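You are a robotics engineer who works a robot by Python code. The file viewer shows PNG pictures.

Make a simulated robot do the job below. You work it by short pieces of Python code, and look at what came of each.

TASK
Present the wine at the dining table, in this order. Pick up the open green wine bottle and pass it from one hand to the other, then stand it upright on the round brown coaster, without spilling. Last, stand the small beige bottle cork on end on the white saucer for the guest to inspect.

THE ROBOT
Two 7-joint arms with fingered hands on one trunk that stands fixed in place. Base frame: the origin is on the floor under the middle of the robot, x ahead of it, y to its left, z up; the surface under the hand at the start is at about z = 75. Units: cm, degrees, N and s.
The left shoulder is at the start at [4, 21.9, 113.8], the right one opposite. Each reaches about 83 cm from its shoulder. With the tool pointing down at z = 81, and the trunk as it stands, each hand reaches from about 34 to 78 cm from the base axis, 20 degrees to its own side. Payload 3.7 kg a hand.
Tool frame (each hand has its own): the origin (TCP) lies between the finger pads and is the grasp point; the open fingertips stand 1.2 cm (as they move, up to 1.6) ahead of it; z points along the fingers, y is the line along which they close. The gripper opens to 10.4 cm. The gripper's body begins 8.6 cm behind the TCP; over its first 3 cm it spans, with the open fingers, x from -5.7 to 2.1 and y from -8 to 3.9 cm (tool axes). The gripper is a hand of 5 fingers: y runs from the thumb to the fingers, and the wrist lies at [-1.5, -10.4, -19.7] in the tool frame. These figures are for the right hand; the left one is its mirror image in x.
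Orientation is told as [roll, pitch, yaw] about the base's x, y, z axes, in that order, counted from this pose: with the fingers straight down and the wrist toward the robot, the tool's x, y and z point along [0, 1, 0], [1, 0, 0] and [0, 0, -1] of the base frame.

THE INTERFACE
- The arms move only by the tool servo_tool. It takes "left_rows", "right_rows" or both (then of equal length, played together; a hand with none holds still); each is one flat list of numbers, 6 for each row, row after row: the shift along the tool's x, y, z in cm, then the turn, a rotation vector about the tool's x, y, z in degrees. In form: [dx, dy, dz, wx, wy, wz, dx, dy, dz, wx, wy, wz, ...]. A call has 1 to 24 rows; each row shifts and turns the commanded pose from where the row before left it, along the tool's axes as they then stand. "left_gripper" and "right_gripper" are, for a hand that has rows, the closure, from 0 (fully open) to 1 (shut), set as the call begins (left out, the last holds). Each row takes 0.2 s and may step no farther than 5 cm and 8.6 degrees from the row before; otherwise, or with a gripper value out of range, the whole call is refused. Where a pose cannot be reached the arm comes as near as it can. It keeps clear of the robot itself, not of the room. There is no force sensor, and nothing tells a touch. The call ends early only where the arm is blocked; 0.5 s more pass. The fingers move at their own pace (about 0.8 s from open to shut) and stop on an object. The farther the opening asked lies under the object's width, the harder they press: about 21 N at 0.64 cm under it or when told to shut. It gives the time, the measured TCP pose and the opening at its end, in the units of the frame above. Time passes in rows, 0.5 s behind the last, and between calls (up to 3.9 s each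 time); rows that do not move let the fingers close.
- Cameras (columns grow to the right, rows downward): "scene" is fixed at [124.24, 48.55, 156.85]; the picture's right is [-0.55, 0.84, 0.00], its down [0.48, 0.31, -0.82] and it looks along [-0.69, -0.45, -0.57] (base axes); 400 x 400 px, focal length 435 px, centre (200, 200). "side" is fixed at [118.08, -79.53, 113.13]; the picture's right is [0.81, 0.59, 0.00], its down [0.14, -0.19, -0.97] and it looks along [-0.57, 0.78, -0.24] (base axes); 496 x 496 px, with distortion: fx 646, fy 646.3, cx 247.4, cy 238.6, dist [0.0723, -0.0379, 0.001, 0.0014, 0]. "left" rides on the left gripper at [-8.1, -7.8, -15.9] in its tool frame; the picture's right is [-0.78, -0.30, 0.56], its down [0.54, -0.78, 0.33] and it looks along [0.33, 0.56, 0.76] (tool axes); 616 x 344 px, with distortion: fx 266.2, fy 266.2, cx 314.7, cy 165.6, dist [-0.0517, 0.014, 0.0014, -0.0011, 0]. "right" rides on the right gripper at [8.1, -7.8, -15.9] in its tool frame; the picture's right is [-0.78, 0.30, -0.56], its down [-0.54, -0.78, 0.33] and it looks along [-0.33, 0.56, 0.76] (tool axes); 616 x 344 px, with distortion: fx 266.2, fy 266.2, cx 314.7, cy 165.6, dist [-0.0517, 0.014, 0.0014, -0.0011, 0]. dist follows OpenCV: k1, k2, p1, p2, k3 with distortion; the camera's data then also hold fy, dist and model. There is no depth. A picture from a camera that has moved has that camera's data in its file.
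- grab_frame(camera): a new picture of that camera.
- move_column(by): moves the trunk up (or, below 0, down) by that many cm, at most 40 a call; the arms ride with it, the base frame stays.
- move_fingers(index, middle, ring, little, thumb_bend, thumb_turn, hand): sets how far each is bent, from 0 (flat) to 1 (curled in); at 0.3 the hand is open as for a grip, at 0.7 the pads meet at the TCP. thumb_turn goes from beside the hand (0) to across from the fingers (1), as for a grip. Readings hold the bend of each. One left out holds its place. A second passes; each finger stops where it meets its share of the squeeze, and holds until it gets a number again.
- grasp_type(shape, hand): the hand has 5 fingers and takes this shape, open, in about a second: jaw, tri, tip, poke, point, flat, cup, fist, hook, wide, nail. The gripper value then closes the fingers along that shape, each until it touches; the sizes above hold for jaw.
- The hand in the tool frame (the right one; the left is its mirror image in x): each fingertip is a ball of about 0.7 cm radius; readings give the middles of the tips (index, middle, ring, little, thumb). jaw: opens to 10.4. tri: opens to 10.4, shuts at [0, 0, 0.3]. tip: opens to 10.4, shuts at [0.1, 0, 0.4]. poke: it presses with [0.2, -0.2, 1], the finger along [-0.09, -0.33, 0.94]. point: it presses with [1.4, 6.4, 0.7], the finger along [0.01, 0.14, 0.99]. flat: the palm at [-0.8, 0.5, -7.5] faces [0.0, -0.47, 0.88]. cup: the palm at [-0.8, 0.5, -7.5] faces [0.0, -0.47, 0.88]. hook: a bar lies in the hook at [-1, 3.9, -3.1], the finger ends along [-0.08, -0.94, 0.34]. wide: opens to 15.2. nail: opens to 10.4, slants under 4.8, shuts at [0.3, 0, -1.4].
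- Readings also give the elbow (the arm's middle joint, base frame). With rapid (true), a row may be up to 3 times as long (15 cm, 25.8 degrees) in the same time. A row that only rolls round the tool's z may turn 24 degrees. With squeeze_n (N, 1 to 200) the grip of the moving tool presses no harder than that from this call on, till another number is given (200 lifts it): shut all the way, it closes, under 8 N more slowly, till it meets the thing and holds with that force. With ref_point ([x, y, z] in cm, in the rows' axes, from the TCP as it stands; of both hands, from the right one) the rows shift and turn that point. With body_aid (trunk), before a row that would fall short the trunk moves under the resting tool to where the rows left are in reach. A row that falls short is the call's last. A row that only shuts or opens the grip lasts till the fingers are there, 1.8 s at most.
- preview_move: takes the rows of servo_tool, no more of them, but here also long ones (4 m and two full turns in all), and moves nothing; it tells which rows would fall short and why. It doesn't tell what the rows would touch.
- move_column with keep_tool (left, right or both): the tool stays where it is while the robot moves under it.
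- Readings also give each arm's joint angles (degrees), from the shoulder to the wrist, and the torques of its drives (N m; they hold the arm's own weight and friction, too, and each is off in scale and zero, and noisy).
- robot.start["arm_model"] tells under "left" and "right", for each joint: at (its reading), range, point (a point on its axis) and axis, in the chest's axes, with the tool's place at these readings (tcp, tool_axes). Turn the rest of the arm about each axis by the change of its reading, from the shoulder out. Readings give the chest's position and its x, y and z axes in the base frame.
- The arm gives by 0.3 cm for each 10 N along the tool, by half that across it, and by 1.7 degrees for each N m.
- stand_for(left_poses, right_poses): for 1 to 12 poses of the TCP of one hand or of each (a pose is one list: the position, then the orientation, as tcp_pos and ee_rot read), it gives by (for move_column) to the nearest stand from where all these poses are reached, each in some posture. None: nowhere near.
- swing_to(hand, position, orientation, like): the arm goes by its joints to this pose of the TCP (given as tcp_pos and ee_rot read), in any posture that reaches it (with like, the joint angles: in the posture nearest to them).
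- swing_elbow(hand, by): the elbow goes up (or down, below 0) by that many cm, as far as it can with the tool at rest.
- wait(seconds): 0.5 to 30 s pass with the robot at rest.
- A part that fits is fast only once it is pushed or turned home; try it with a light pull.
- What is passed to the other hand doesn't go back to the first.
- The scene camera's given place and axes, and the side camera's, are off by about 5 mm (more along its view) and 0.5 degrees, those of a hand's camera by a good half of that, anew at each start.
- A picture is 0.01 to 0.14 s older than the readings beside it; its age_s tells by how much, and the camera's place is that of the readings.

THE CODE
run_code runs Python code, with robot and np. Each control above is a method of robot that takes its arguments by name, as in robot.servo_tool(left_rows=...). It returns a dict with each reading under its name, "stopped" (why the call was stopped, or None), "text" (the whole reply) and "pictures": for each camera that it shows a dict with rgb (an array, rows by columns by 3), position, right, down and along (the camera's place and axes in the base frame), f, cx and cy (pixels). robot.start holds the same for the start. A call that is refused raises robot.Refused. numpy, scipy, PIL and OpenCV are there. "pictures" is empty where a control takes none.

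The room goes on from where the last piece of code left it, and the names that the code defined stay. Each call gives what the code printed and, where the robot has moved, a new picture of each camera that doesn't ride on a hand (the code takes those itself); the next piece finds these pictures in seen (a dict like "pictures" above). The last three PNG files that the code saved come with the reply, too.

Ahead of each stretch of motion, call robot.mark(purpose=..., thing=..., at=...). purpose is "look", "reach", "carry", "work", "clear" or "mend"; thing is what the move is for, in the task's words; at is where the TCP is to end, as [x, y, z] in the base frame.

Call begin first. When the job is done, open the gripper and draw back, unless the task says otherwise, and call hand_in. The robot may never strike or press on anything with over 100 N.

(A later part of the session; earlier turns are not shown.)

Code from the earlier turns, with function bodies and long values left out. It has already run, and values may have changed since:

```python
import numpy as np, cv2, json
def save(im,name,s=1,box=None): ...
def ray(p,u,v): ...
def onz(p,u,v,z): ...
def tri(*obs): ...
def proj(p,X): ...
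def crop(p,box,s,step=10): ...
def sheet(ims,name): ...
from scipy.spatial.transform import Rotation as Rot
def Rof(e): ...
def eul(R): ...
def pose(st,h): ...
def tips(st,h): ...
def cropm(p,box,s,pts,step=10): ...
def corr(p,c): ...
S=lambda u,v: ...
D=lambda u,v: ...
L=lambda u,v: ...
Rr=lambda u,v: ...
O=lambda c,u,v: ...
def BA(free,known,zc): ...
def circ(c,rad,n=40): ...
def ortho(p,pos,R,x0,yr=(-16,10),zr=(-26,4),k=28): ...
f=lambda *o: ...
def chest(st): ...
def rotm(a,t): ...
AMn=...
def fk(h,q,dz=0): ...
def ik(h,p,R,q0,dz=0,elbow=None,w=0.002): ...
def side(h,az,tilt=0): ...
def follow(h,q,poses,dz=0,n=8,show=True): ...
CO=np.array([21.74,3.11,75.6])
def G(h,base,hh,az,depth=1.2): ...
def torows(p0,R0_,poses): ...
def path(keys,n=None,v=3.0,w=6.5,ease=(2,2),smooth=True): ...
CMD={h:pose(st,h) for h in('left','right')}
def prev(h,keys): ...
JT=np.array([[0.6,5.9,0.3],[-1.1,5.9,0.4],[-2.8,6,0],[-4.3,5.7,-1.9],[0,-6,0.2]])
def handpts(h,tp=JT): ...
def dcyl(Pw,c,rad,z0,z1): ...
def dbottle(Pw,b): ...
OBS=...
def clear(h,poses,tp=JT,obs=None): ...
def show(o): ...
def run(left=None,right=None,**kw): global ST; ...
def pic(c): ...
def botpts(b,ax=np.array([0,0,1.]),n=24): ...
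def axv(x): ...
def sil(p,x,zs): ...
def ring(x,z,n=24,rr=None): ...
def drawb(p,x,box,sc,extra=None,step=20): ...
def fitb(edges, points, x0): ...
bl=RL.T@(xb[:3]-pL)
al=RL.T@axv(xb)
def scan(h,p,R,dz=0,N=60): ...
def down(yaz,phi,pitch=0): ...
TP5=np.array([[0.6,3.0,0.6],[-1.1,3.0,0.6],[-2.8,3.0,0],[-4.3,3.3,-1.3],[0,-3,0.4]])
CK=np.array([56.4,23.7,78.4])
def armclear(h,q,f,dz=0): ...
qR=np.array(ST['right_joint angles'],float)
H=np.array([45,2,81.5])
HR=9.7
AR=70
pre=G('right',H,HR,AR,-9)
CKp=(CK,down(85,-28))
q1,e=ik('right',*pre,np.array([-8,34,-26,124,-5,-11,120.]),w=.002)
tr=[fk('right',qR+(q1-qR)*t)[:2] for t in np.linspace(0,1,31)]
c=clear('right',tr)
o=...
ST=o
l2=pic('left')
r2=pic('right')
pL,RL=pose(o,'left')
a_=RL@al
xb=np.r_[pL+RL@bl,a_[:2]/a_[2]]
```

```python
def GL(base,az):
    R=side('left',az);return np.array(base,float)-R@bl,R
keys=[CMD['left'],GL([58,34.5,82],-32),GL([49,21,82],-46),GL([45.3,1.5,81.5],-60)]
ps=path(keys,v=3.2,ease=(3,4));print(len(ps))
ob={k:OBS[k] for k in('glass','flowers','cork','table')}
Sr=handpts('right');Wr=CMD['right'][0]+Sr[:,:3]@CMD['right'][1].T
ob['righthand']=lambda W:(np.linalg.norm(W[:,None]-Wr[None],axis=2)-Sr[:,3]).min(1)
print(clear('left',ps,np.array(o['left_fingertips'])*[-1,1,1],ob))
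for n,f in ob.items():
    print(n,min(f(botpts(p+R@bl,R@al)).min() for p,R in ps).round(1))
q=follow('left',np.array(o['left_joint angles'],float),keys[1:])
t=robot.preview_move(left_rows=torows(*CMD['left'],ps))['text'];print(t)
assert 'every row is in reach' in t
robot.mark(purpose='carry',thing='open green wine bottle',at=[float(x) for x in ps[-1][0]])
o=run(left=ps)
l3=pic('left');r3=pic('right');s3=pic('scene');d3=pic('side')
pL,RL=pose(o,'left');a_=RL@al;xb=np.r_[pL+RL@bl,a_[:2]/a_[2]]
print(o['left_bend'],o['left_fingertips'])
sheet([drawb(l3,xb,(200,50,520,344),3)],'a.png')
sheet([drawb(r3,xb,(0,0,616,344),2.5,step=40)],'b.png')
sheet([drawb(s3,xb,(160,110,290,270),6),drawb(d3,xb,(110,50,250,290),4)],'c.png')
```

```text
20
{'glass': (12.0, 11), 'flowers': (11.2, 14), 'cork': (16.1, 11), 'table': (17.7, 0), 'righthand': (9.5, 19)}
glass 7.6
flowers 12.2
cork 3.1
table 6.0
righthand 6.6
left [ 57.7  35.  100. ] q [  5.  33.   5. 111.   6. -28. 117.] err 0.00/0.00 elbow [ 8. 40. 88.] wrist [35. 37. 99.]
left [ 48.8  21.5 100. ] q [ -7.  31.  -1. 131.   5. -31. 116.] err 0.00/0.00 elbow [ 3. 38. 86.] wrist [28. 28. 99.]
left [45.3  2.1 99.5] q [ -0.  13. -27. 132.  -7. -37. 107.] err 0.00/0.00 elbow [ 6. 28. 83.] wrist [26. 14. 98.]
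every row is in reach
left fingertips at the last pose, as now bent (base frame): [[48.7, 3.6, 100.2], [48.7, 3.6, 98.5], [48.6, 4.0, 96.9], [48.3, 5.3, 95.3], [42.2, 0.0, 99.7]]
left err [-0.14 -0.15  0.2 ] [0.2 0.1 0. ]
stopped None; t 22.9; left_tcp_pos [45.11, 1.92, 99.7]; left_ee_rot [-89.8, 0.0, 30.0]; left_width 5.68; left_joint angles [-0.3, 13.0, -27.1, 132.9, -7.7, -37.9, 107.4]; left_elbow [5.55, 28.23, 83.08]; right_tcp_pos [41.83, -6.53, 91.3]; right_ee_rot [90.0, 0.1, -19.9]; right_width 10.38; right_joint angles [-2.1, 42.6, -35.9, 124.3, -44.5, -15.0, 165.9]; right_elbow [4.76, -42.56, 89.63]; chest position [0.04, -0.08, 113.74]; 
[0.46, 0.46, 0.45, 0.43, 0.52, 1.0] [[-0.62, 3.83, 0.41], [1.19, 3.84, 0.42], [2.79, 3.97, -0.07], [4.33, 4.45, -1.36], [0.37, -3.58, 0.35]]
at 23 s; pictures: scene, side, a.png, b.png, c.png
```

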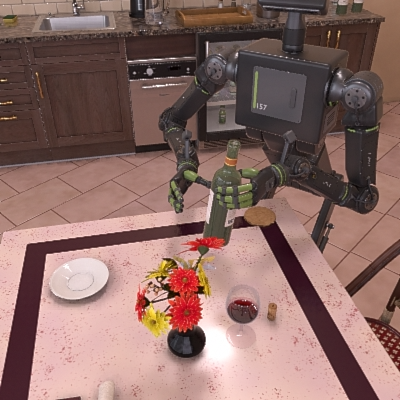

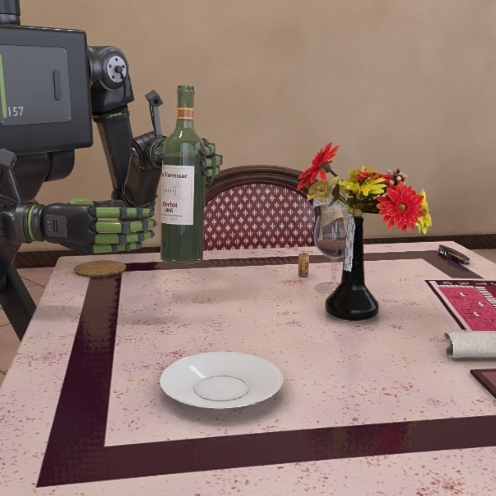

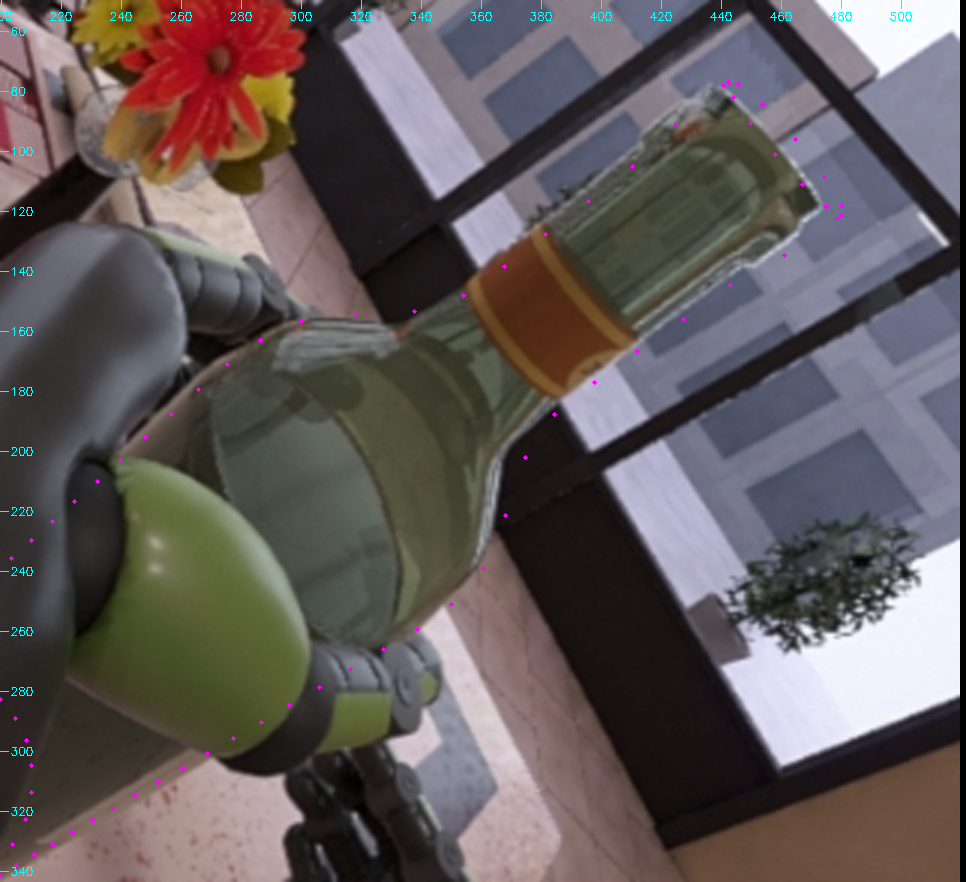

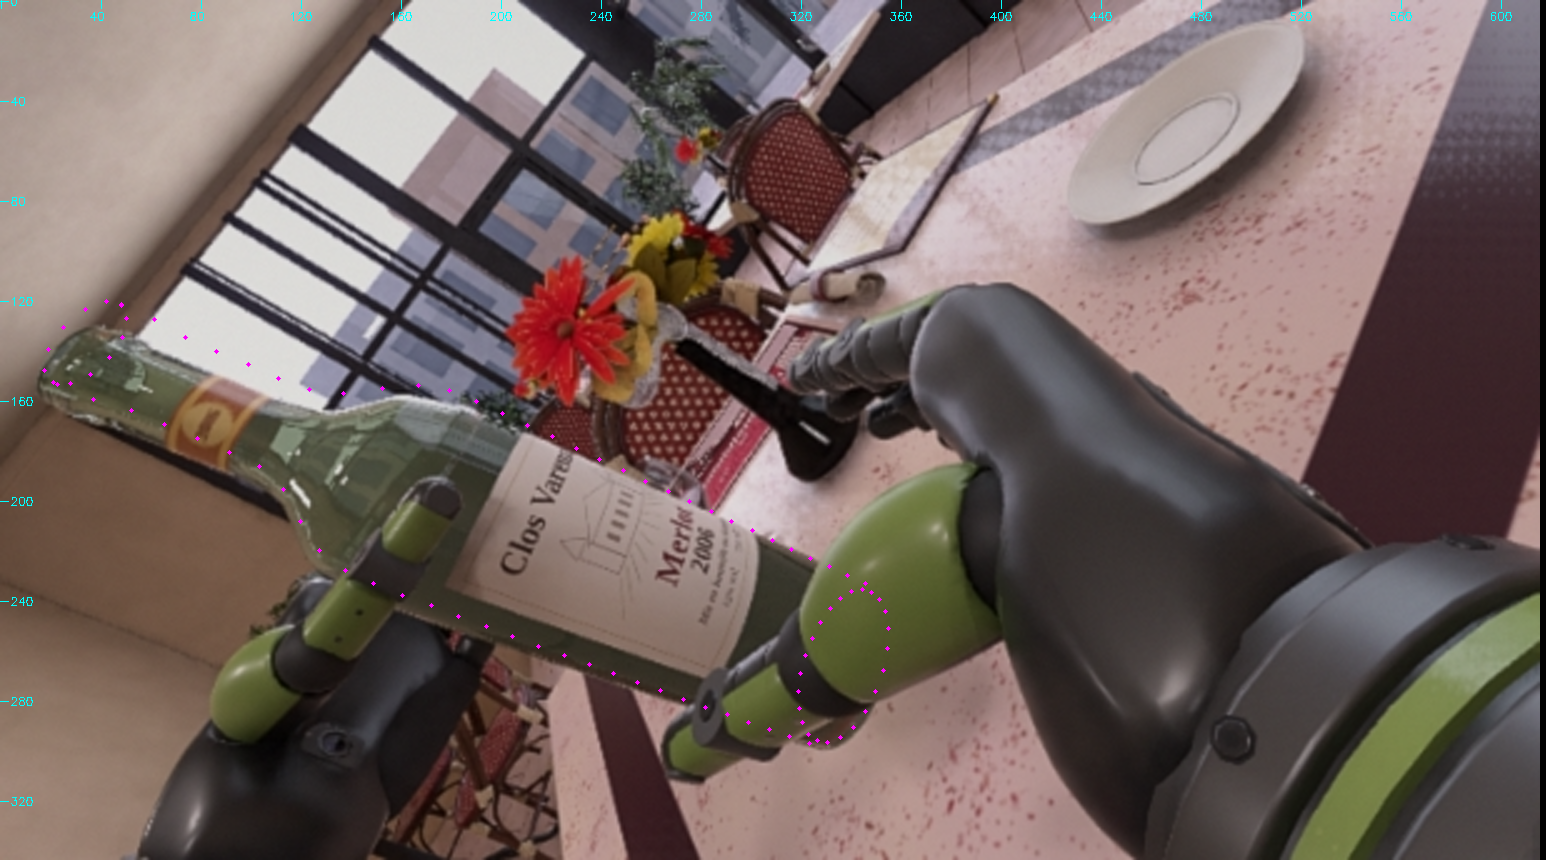

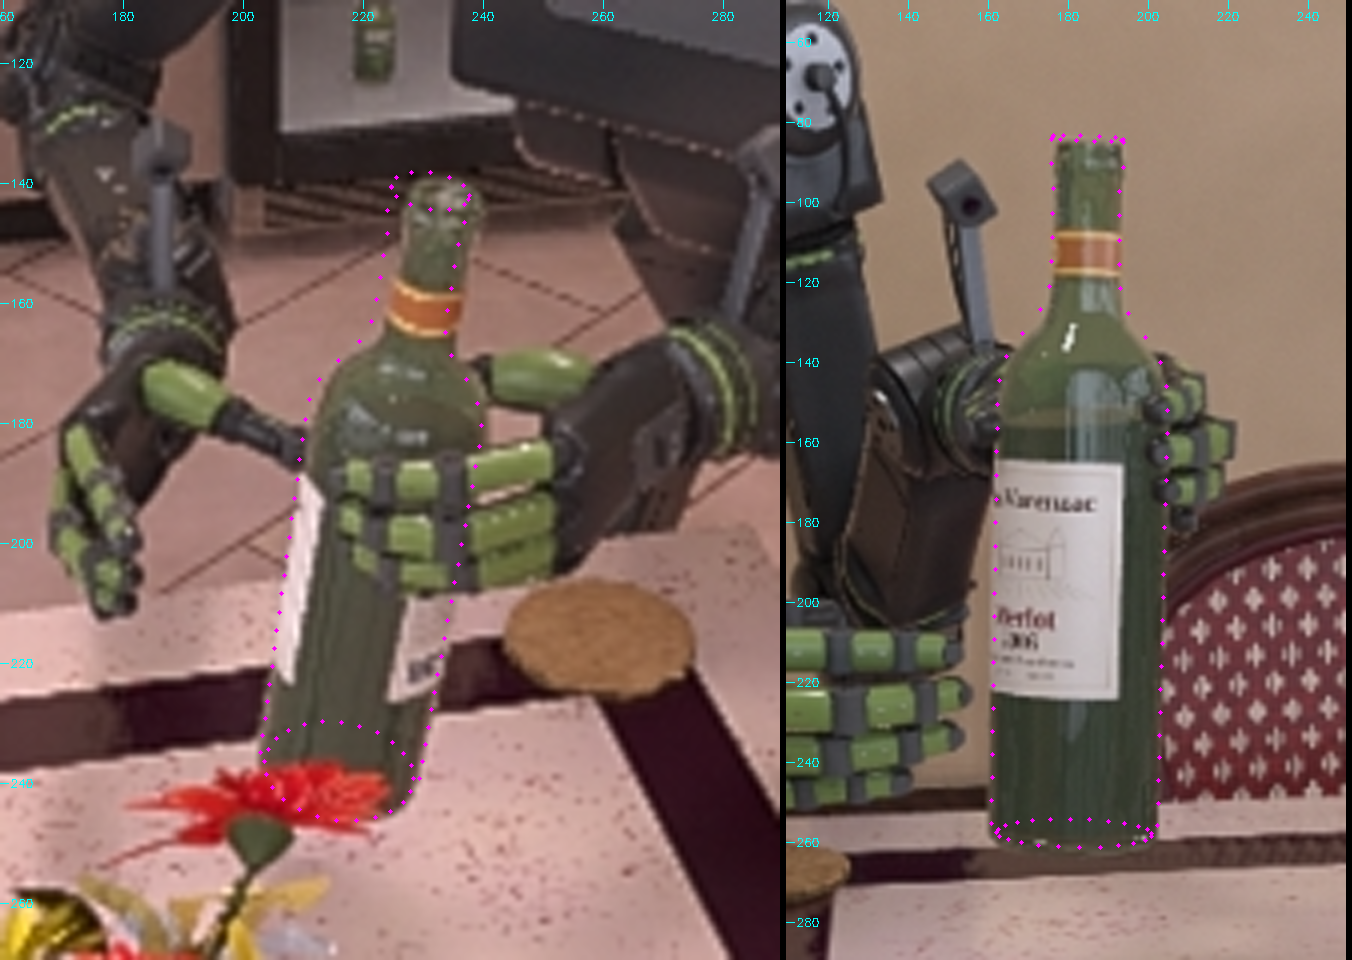

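```python
sheet([crop(r3,(0,110,200,260),6)],'a.png')
sheet([crop(r3,(190,160,370,310),6)],'b.png')
xb=fitb([(d3,160.3,255),(d3,202.3,255),(d3,161.3,200),(d3,203.8,200),(s3,202.8,235),(s3,229,238),(s3,233.5,215),(s3,207.3,205),(r3,230,181.5),(r3,310,215.7),(r3,200,256.5),(r3,270,280.5)],
 [(l3,455.5,99,29.6),(l3,384,153.5,25.2),(d3,185.3,84.7,29.6),(d3,185,112.5,25.2),(s3,233.3,142.3,29.6),(r3,29.5,143,29.6),(r3,86,168,25.2)],xb)
print('tool: base',RL.T@(xb[:3]-pL),'axis',RL.T@axv(xb))
sheet([drawb(r3,xb,(0,100,380,330),2.5),drawb(s3,xb,(190,130,260,260),5),drawb(d3,xb,(140,70,230,280),4)],'c.png')
```

```text
base [45.15  1.25 81.57] tilt xy deg [-2.6  6.9] rms 0.108
tool: base [18.12279751 -0.30282696  0.66560821] axis [-0.99140213  0.02066503 -0.12920825]
at 23 s; pictures: a.png, b.png, c.png
```

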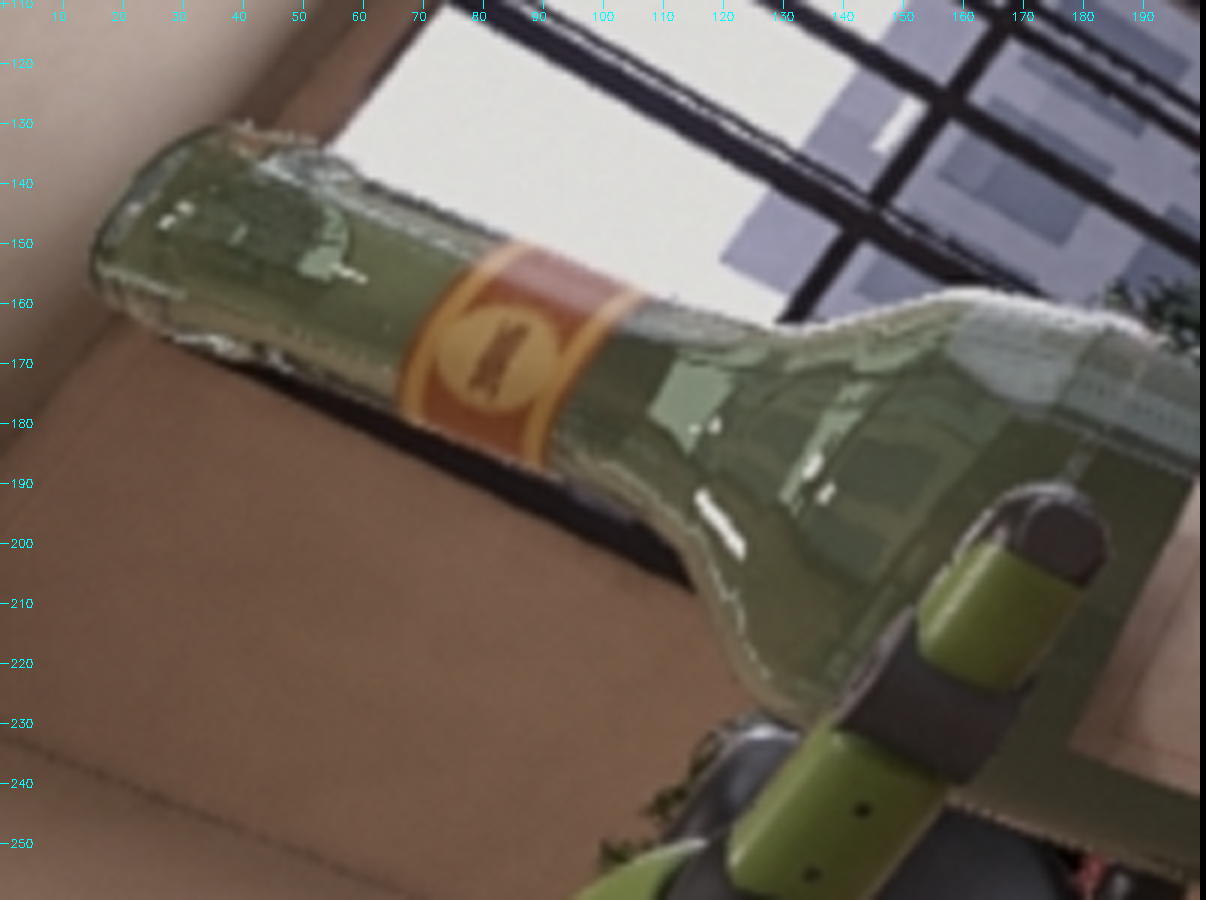

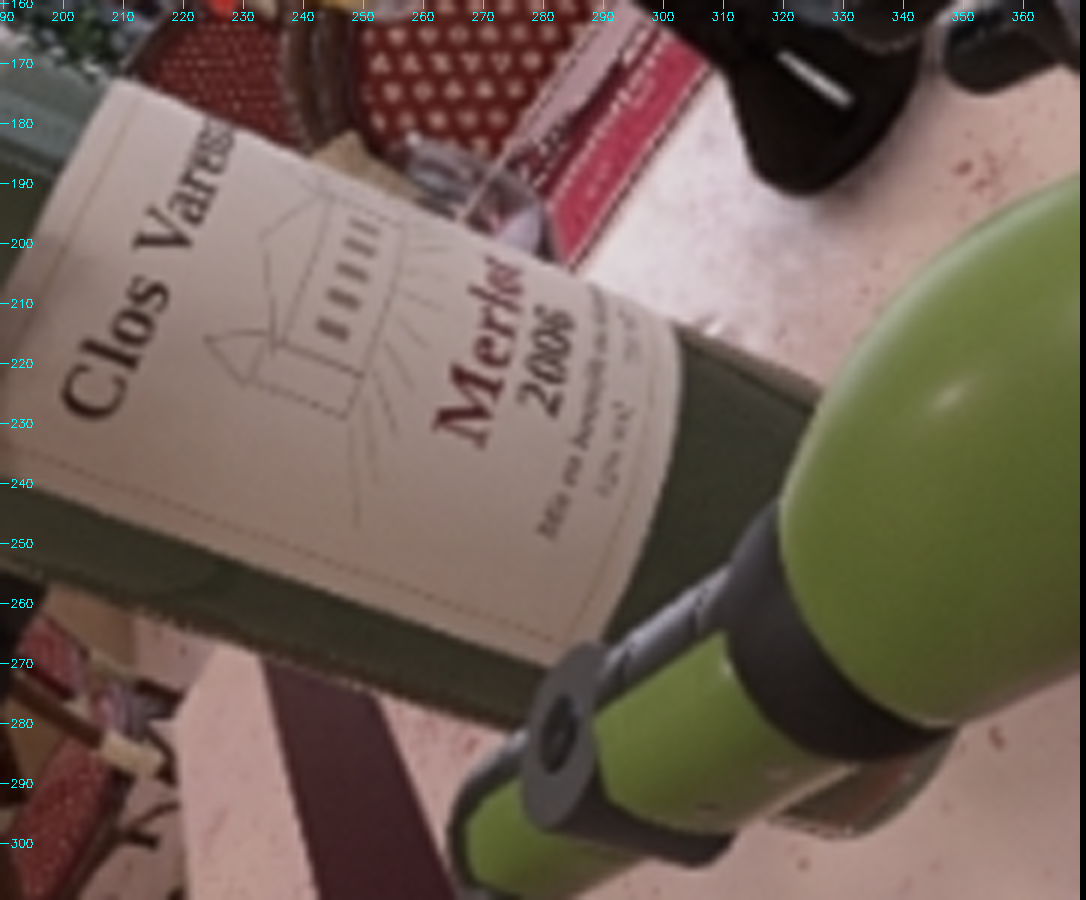

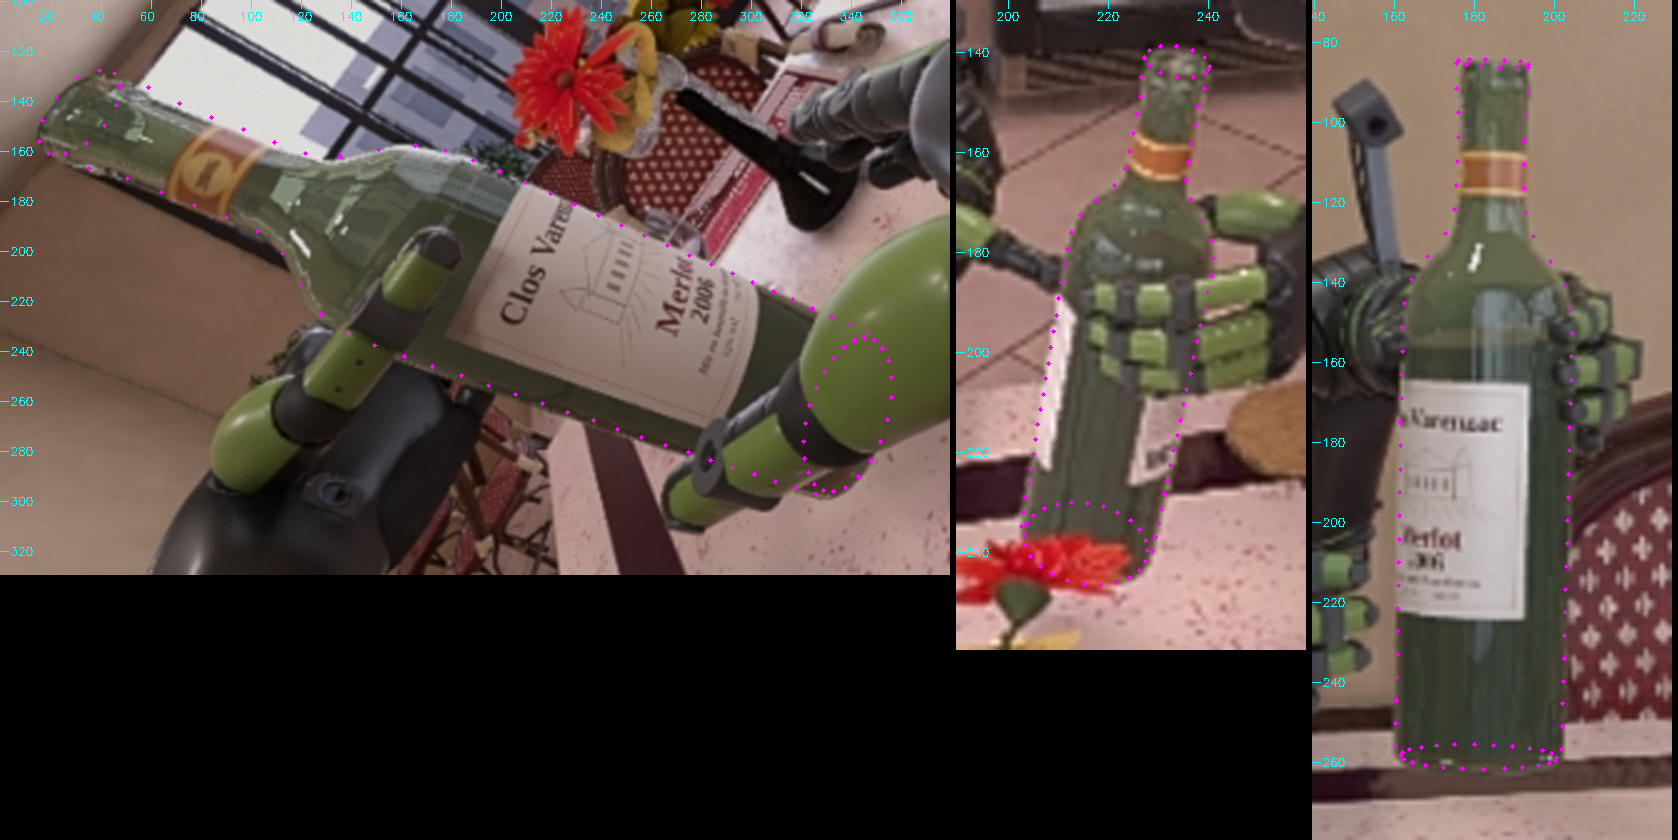

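```python
a=axv(xb);HR=9.9
Q=Rot.align_vectors([a],[[0,0,1.]])[0].as_matrix()
Rg=Q@side('right',AR);pg=xb[:3]+a*HR+Rg[:,2]*2.1-Rg[:,1]*0.2
keys=[CMD['right'],(pg-Rg[:,2]*6.5,Rg),(pg,Rg)]
ps=path(keys,v=2.0,w=4,ease=(1,3))
Sl=handpts('left',np.array(o['left_fingertips'])*[-1,1,1]);Wl=pL+Sl[:,:3]@RL.T
ob=dict(lefthand=lambda W:(np.linalg.norm(W[:,None]-Wl[None],axis=2)-Sl[:,3]).min(1),bottle=lambda W:dbottle((W-xb[:3])@Q,np.zeros(3)),table=OBS['table'])
print(len(ps),clear('right',ps,JT,ob))
q=follow('right',np.array(o['right_joint angles'],float),keys[1:])
t=robot.preview_move(right_rows=torows(*CMD['right'],ps))['text'];print(t)
assert 'every row is in reach' in t
robot.mark(purpose='reach',thing='open green wine bottle (take it from the left hand)',at=[float(x) for x in pg])
o=run(right=ps)
r4=pic('right');s4=pic('scene');d4=pic('side')
pR,RR=pose(o,'right');print('axis point in right tool',RR.T@(xb[:3]+a*HR-pR),RR.T@a)
sheet([drawb(r4,xb,(0,0,616,344),2.5,step=40)],'b.png')
sheet([drawb(s4,xb,(160,110,290,270),6),drawb(d4,xb,(110,50,250,290),4)],'c.png')
```

```text
8 {'lefthand': (3.3, 7), 'bottle': (0.6, 7), 'table': (10.0, 0)}
right [43.  -1.6 91.8] q [ 11.  40. -50. 124. -38. -27. 154.] err 0.00/0.00 elbow [ 10. -41.  89.] wrist [ 26. -17.  91.]
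right [45.2  4.5 91.2] q [ 18.  29. -56. 116. -37. -31. 149.] err 0.00/0.00 elbow [ 14. -36.  87.] wrist [ 29. -11.  91.]
every row is in reach
right fingertips at the last pose, as now bent (base frame): [[50.8, 2.9, 92.2], [51.0, 2.7, 90.5], [50.9, 2.1, 88.9], [50.1, 0.3, 87.6], [39.8, 6.6, 90.7]]
right err [-0.08 -0.09 -0.  ] [ 0.  -0.1  0.1]
stopped None; t 25.4; left_tcp_pos [45.11, 1.94, 99.67]; left_ee_rot [-89.8, 0.1, 30.0]; left_width 5.77; left_joint angles [-0.2, 13.0, -27.2, 133.0, -7.7, -38.2, 107.4]; left_elbow [5.69, 28.23, 82.54]; right_tcp_pos [45.16, 4.37, 91.17]; right_ee_rot [84.5, -4.8, -19.7]; right_width 10.39; right_joint angles [15.1, 27.2, -52.5, 116.7, -34.5, -29.1, 143.8]; right_elbow [12.82, -35.14, 86.2]; chest position [0.24, -0.06, 113.7]; 
axis point in right tool [ 0.01365971  0.24319191 -1.99327576] [9.99998936e-01 7.47909600e-04 1.25244339e-03]
at 25 s; pictures: scene, side, b.png, c.png
```

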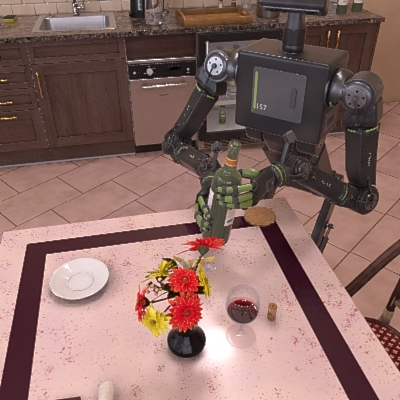

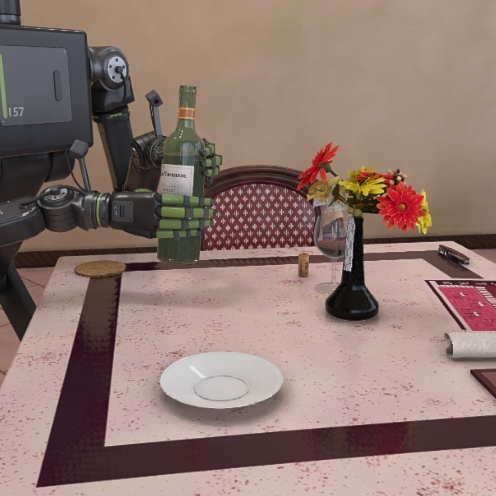

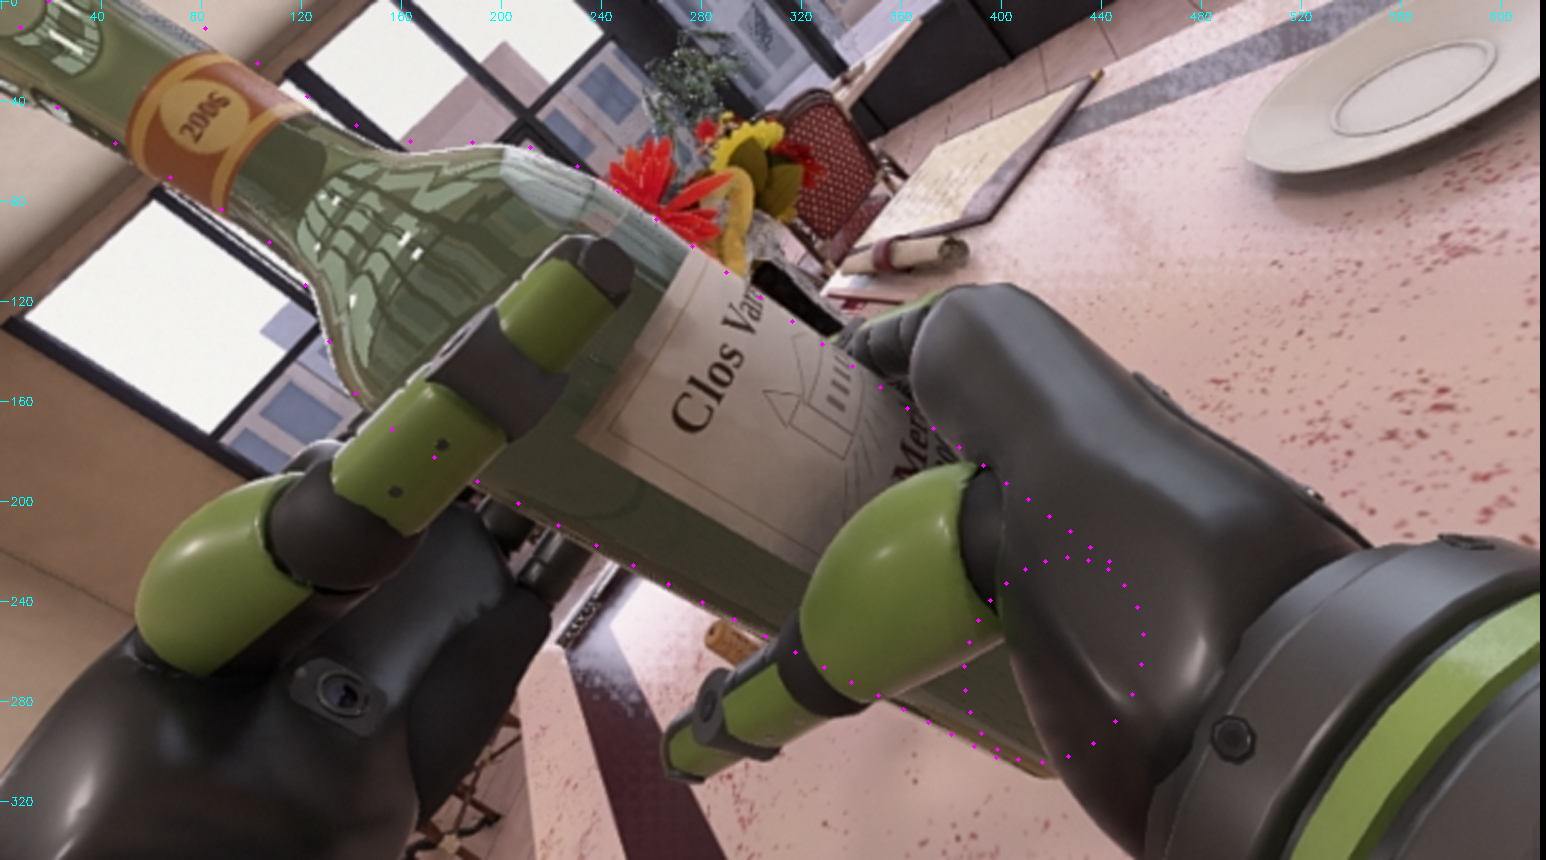

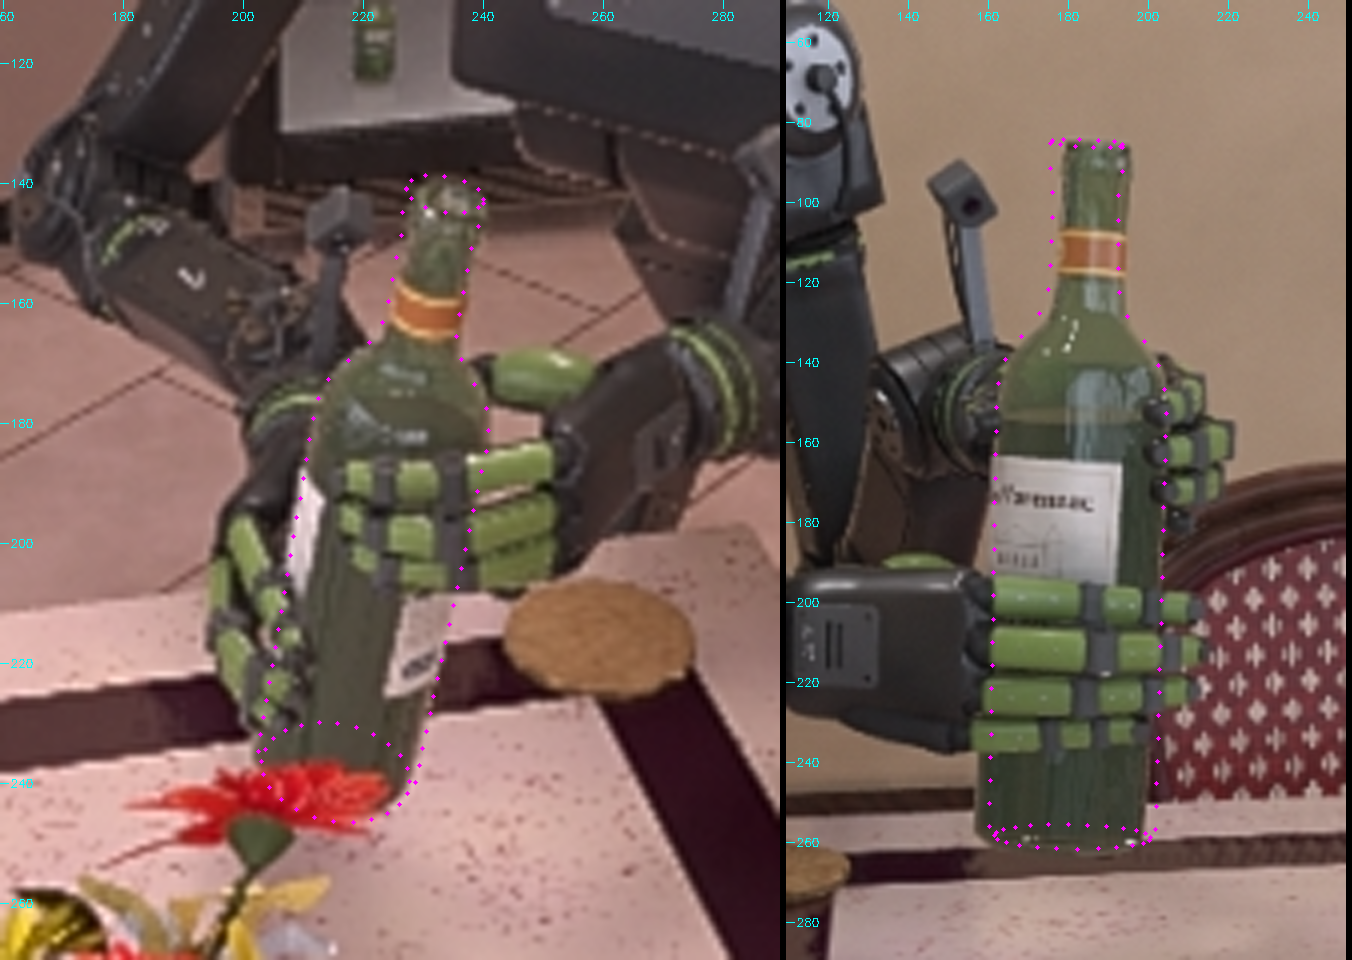

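```python
robot.mark(purpose='work',thing='pass the open green wine bottle from the left hand to the right',at=[float(x) for x in CMD['right'][0]])
o=run(right=[CMD['right']],right_gripper=1.0)
for k in('right_bend','right_fingertips','right_joint torques','left_bend','left_fingertips','left_joint torques'):print(k,o[k])
r5=pic('right');s5=pic('scene');d5=pic('side')
sheet([drawb(r5,xb,(0,0,616,344),2.5,step=40)],'b.png')
sheet([drawb(s5,xb,(160,110,290,270),6),drawb(d5,xb,(110,50,250,290),4)],'c.png')
```

```text
right err [-0.1  -0.06 -0.01] [-0.1 -0.1  0.2]
stopped None; t 27.4; left_tcp_pos [45.11, 1.93, 99.69]; left_ee_rot [-89.7, 0.2, 30.0]; left_width 5.77; left_joint angles [-0.1, 12.9, -27.2, 133.1, -7.6, -38.3, 107.4]; left_elbow [5.69, 28.23, 82.54]; right_tcp_pos [45.14, 4.4, 91.16]; right_ee_rot [84.4, -4.9, -19.6]; right_width 6.49; right_joint angles [15.0, 27.2, -52.5, 116.6, -34.6, -29.0, 143.8]; right_elbow [12.82, -35.14, 86.2]; chest position [0.24, -0.06, 113.7]; 
right_bend [0.34, 0.48, 0.44, 0.36, 0.5, 1.0]
right_fingertips [[0.61, 5.32, 0.36], [-1.06, 3.51, 0.48], [-2.78, 4.1, 0.07], [-4.25, 5.15, -1.72], [-0.03, -3.29, 0.3]]
right_joint torques [6.5, -1.07, 3.39, 6.07, -0.55, 0.25, -0.01]
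left_bend [0.46, 0.46, 0.45, 0.43, 0.52, 1.0]
left_fingertips [[-0.43, 3.87, 0.43], [1.2, 3.8, 0.42], [2.83, 4.03, 0.09], [4.37, 4.38, -1.35], [0.12, -3.57, 0.28]]
left_joint torques [10.77, -3.3, 2.06, 11.21, -0.48, 3.49, 0.28]
at 27 s; pictures: scene, side, b.png, c.png
```

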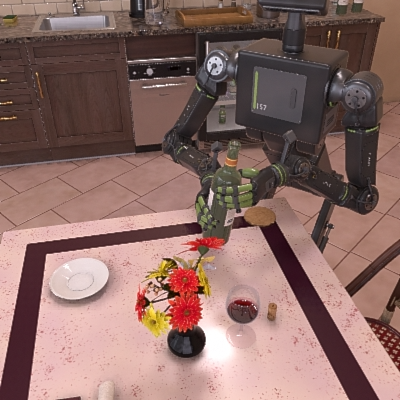

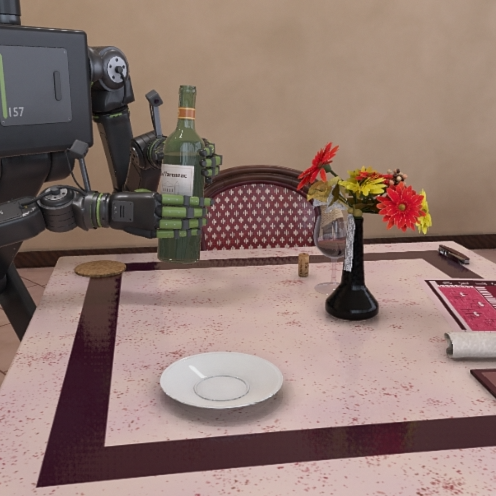

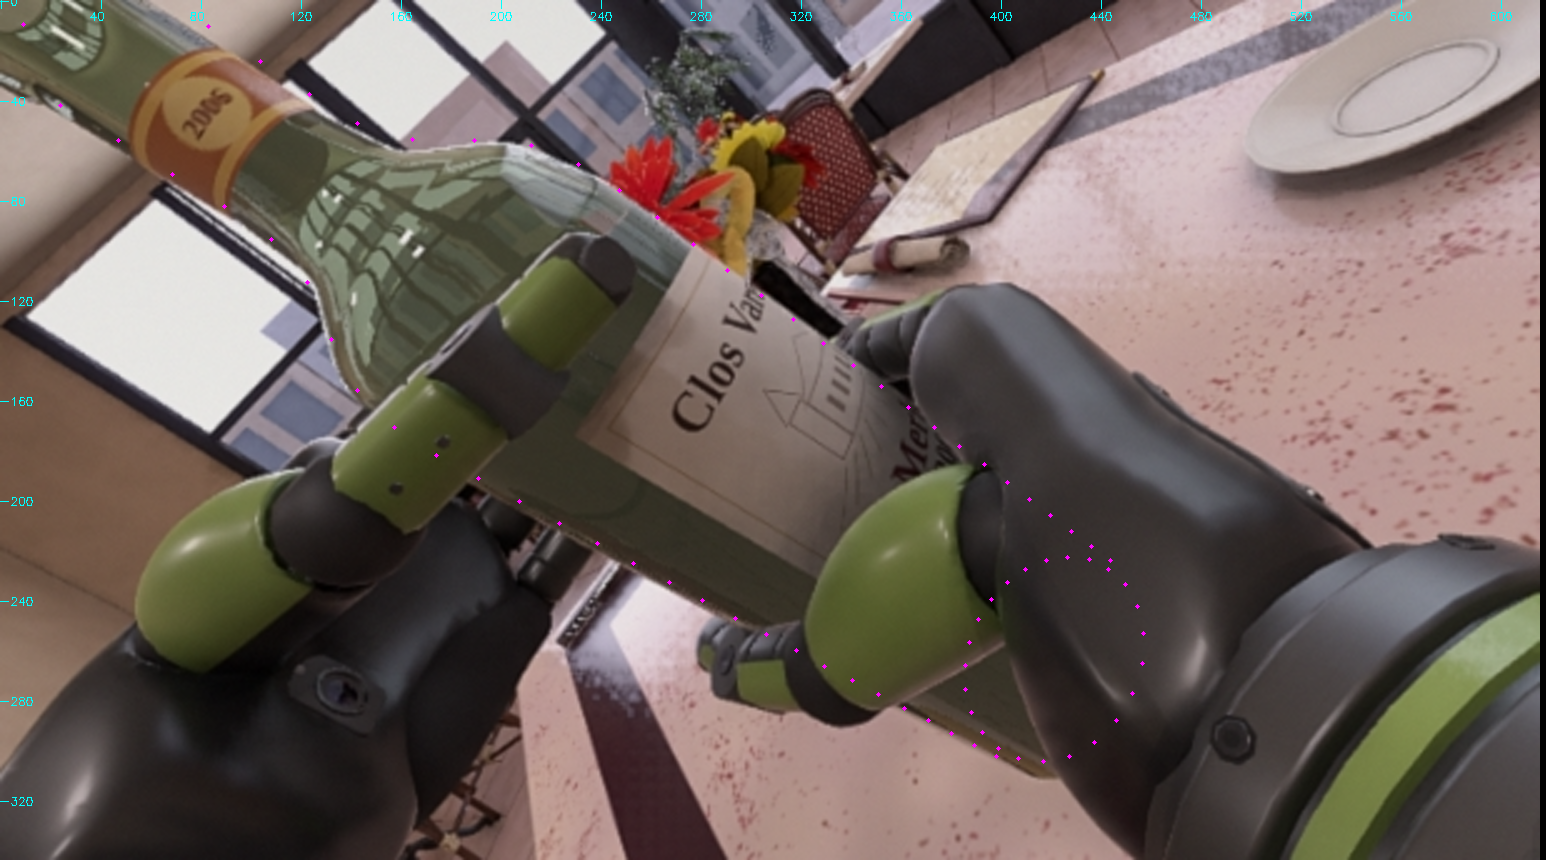

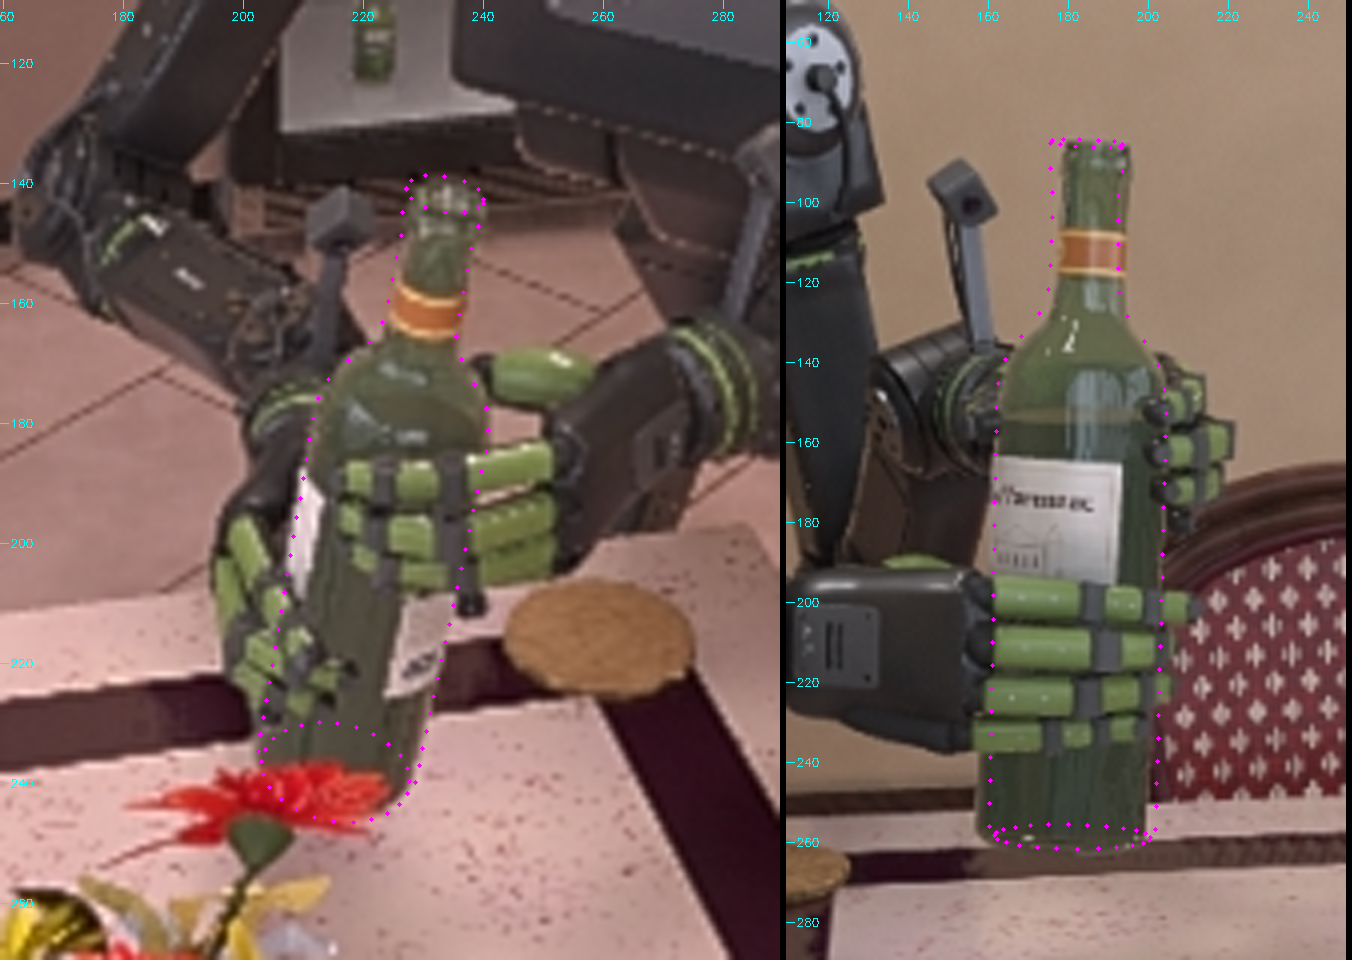

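```python
t0={h:np.array(o[h+'_joint torques']) for h in('left','right')}
pR0,RR0=CMD['right']
o=run(right=[(pR0+[0,0,.15],RR0),(pR0+[0,0,.3],RR0)])
def force(h,st,dt):
    p,R,pts,ax=fk(h,np.array(st[h+'_joint angles'],float))
    J=np.cross(ax,(p-pts)/100)
    return np.linalg.lstsq(J[:6],dt[:6],rcond=None)[0].round(1)
for h in('left','right'):
    print(h,o[h+'_joint torques'],force(h,o,np.array(o[h+'_joint torques'])-t0[h]),o[h+'_bend'],o[h+'_fingertips'])
```

```text
right err [-0.07  0.05 -0.09] [ 0.  -0.1  0.1]
stopped None; t 28.2; left_tcp_pos [45.01, 1.9, 99.87]; left_ee_rot [-90.0, -0.2, 30.1]; left_width 5.75; left_joint angles [0.0, 13.1, -27.1, 133.1, -7.5, -38.1, 107.3]; left_elbow [5.66, 28.17, 82.77]; right_tcp_pos [45.17, 4.51, 91.38]; right_ee_rot [84.5, -4.8, -19.7]; right_width 6.36; right_joint angles [15.3, 27.1, -52.6, 116.8, -34.0, -29.4, 143.6]; right_elbow [12.69, -35.03, 86.23]; chest position [0.24, -0.05, 113.7]; 
left [9.03, -2.37, 0.86, 10.01, -0.11, 2.71, 0.22] [-2.5 -0.5 -3.8] [0.46, 0.46, 0.45, 0.43, 0.52, 1.0] [[-0.59, 3.77, 0.43], [1.17, 3.82, 0.4], [2.83, 4.03, 0.09], [4.37, 4.38, -1.35], [0.04, -3.65, 0.29]]
right [7.93, -1.69, 3.9, 8.02, -0.69, 0.9, -0.03] [-1.7 -0.9  3.8] [0.34, 0.49, 0.47, 0.36, 0.5, 1.0] [[0.64, 5.29, 0.56], [-1.13, 3.45, 0.39], [-2.81, 3.82, 0.06], [-4.25, 5.15, -1.72], [-0.03, -3.29, 0.3]]
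at 28 s; pictures: scene, side
```

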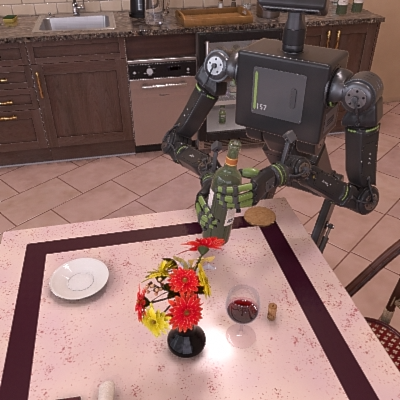

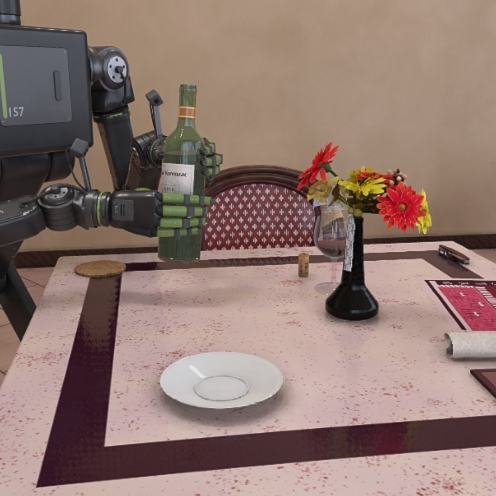

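```python
o=run(right=[(pR0+[0,0,.55],RR0),(pR0+[0,0,.85],RR0)])
F={}
for h in('left','right'):
    F[h]=force(h,o,np.array(o[h+'_joint torques'])-t0[h]);print(h,F[h],o[h+'_bend'],o[h+'_fingertips'])
r6=pic('right')
if F['right'][2]>7.5:
    o=run(left=[CMD['left']],left_gripper=0.0)
    for h in('left','right'): print(h,force(h,o,np.array(o[h+'_joint torques'])-t0[h]),o[h+'_bend'],o[h+'_fingertips'])
r7=pic('right');s7=pic('scene');d7=pic('side');l7=pic('left')
xb2=xb+[0,0,.7,0,0]
sheet([np.vstack([drawb(r6,xb2,(0,0,616,344),2,step=40),drawb(r7,xb2,(0,0,616,344),2,step=40)])],'b.png')
sheet([drawb(s7,xb2,(160,110,290,270),6),drawb(d7,xb2,(110,50,250,290),4)],'c.png')
```

```text
right err [ 0.03  0.   -0.38] [0.2 0.2 0.1]
stopped None; t 29.1; left_tcp_pos [45.07, 1.96, 100.02]; left_ee_rot [-90.0, -0.4, 30.0]; left_width 5.77; left_joint angles [0.2, 13.1, -27.1, 133.2, -7.5, -38.1, 107.3]; left_elbow [5.7, 28.03, 82.65]; right_tcp_pos [45.27, 4.46, 91.64]; right_ee_rot [84.6, -4.5, -19.7]; right_width 6.36; right_joint angles [16.0, 27.4, -52.8, 117.4, -32.8, -30.2, 143.1]; right_elbow [13.06, -35.08, 86.41]; chest position [0.24, -0.06, 113.7]; 
left [-2.8 -1.  -9.6] [0.46, 0.46, 0.45, 0.43, 0.52, 0.99] [[-0.6, 3.87, 0.41], [1.08, 3.94, 0.47], [2.83, 4.03, 0.09], [4.37, 4.38, -1.35], [-0.1, -3.53, 0.28]]
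right [-0.8 -0.   9. ] [0.34, 0.49, 0.47, 0.36, 0.5, 1.0] [[0.64, 5.29, 0.56], [-1.2, 3.39, 0.4], [-2.81, 3.82, 0.06], [-4.34, 5.34, -1.64], [-0.24, -3.3, 0.29]]
left err [-0.23 -0.2   0.31] [ 0.2  0.1 -0.1]
stopped None; t 31.5; left_tcp_pos [45.02, 1.87, 99.81]; left_ee_rot [-89.8, 0.0, 29.9]; left_width 10.39; left_joint angles [-0.1, 12.6, -27.3, 133.0, -7.8, -38.4, 107.2]; left_elbow [5.61, 27.95, 82.46]; right_tcp_pos [45.26, 4.42, 91.91]; right_ee_rot [84.9, -4.8, -19.7]; right_width 6.34; right_joint angles [16.0, 27.2, -52.7, 117.5, -33.1, -30.1, 143.1]; right_elbow [13.26, -35.11, 86.32]; chest position [0.24, -0.06, 113.7]; 
left [ -0.9   0.3 -10.7] [0.3, 0.3, 0.3, 0.32, 0.3, 0.97] [[-0.65, 5.79, 0.3], [1.06, 5.95, 0.38], [2.78, 5.92, -0.04], [4.21, 5.48, -1.87], [-0.02, -5.98, 0.14]]
right [-1.2 -1.  10.5] [0.34, 0.5, 0.47, 0.37, 0.5, 1.0] [[0.55, 5.11, 0.52], [-1.19, 3.17, 0.37], [-2.78, 3.71, 0.15], [-4.29, 4.99, -1.52], [-0.15, -3.5, 0.19]]
at 31 s; pictures: scene, side, b.png, c.png
```

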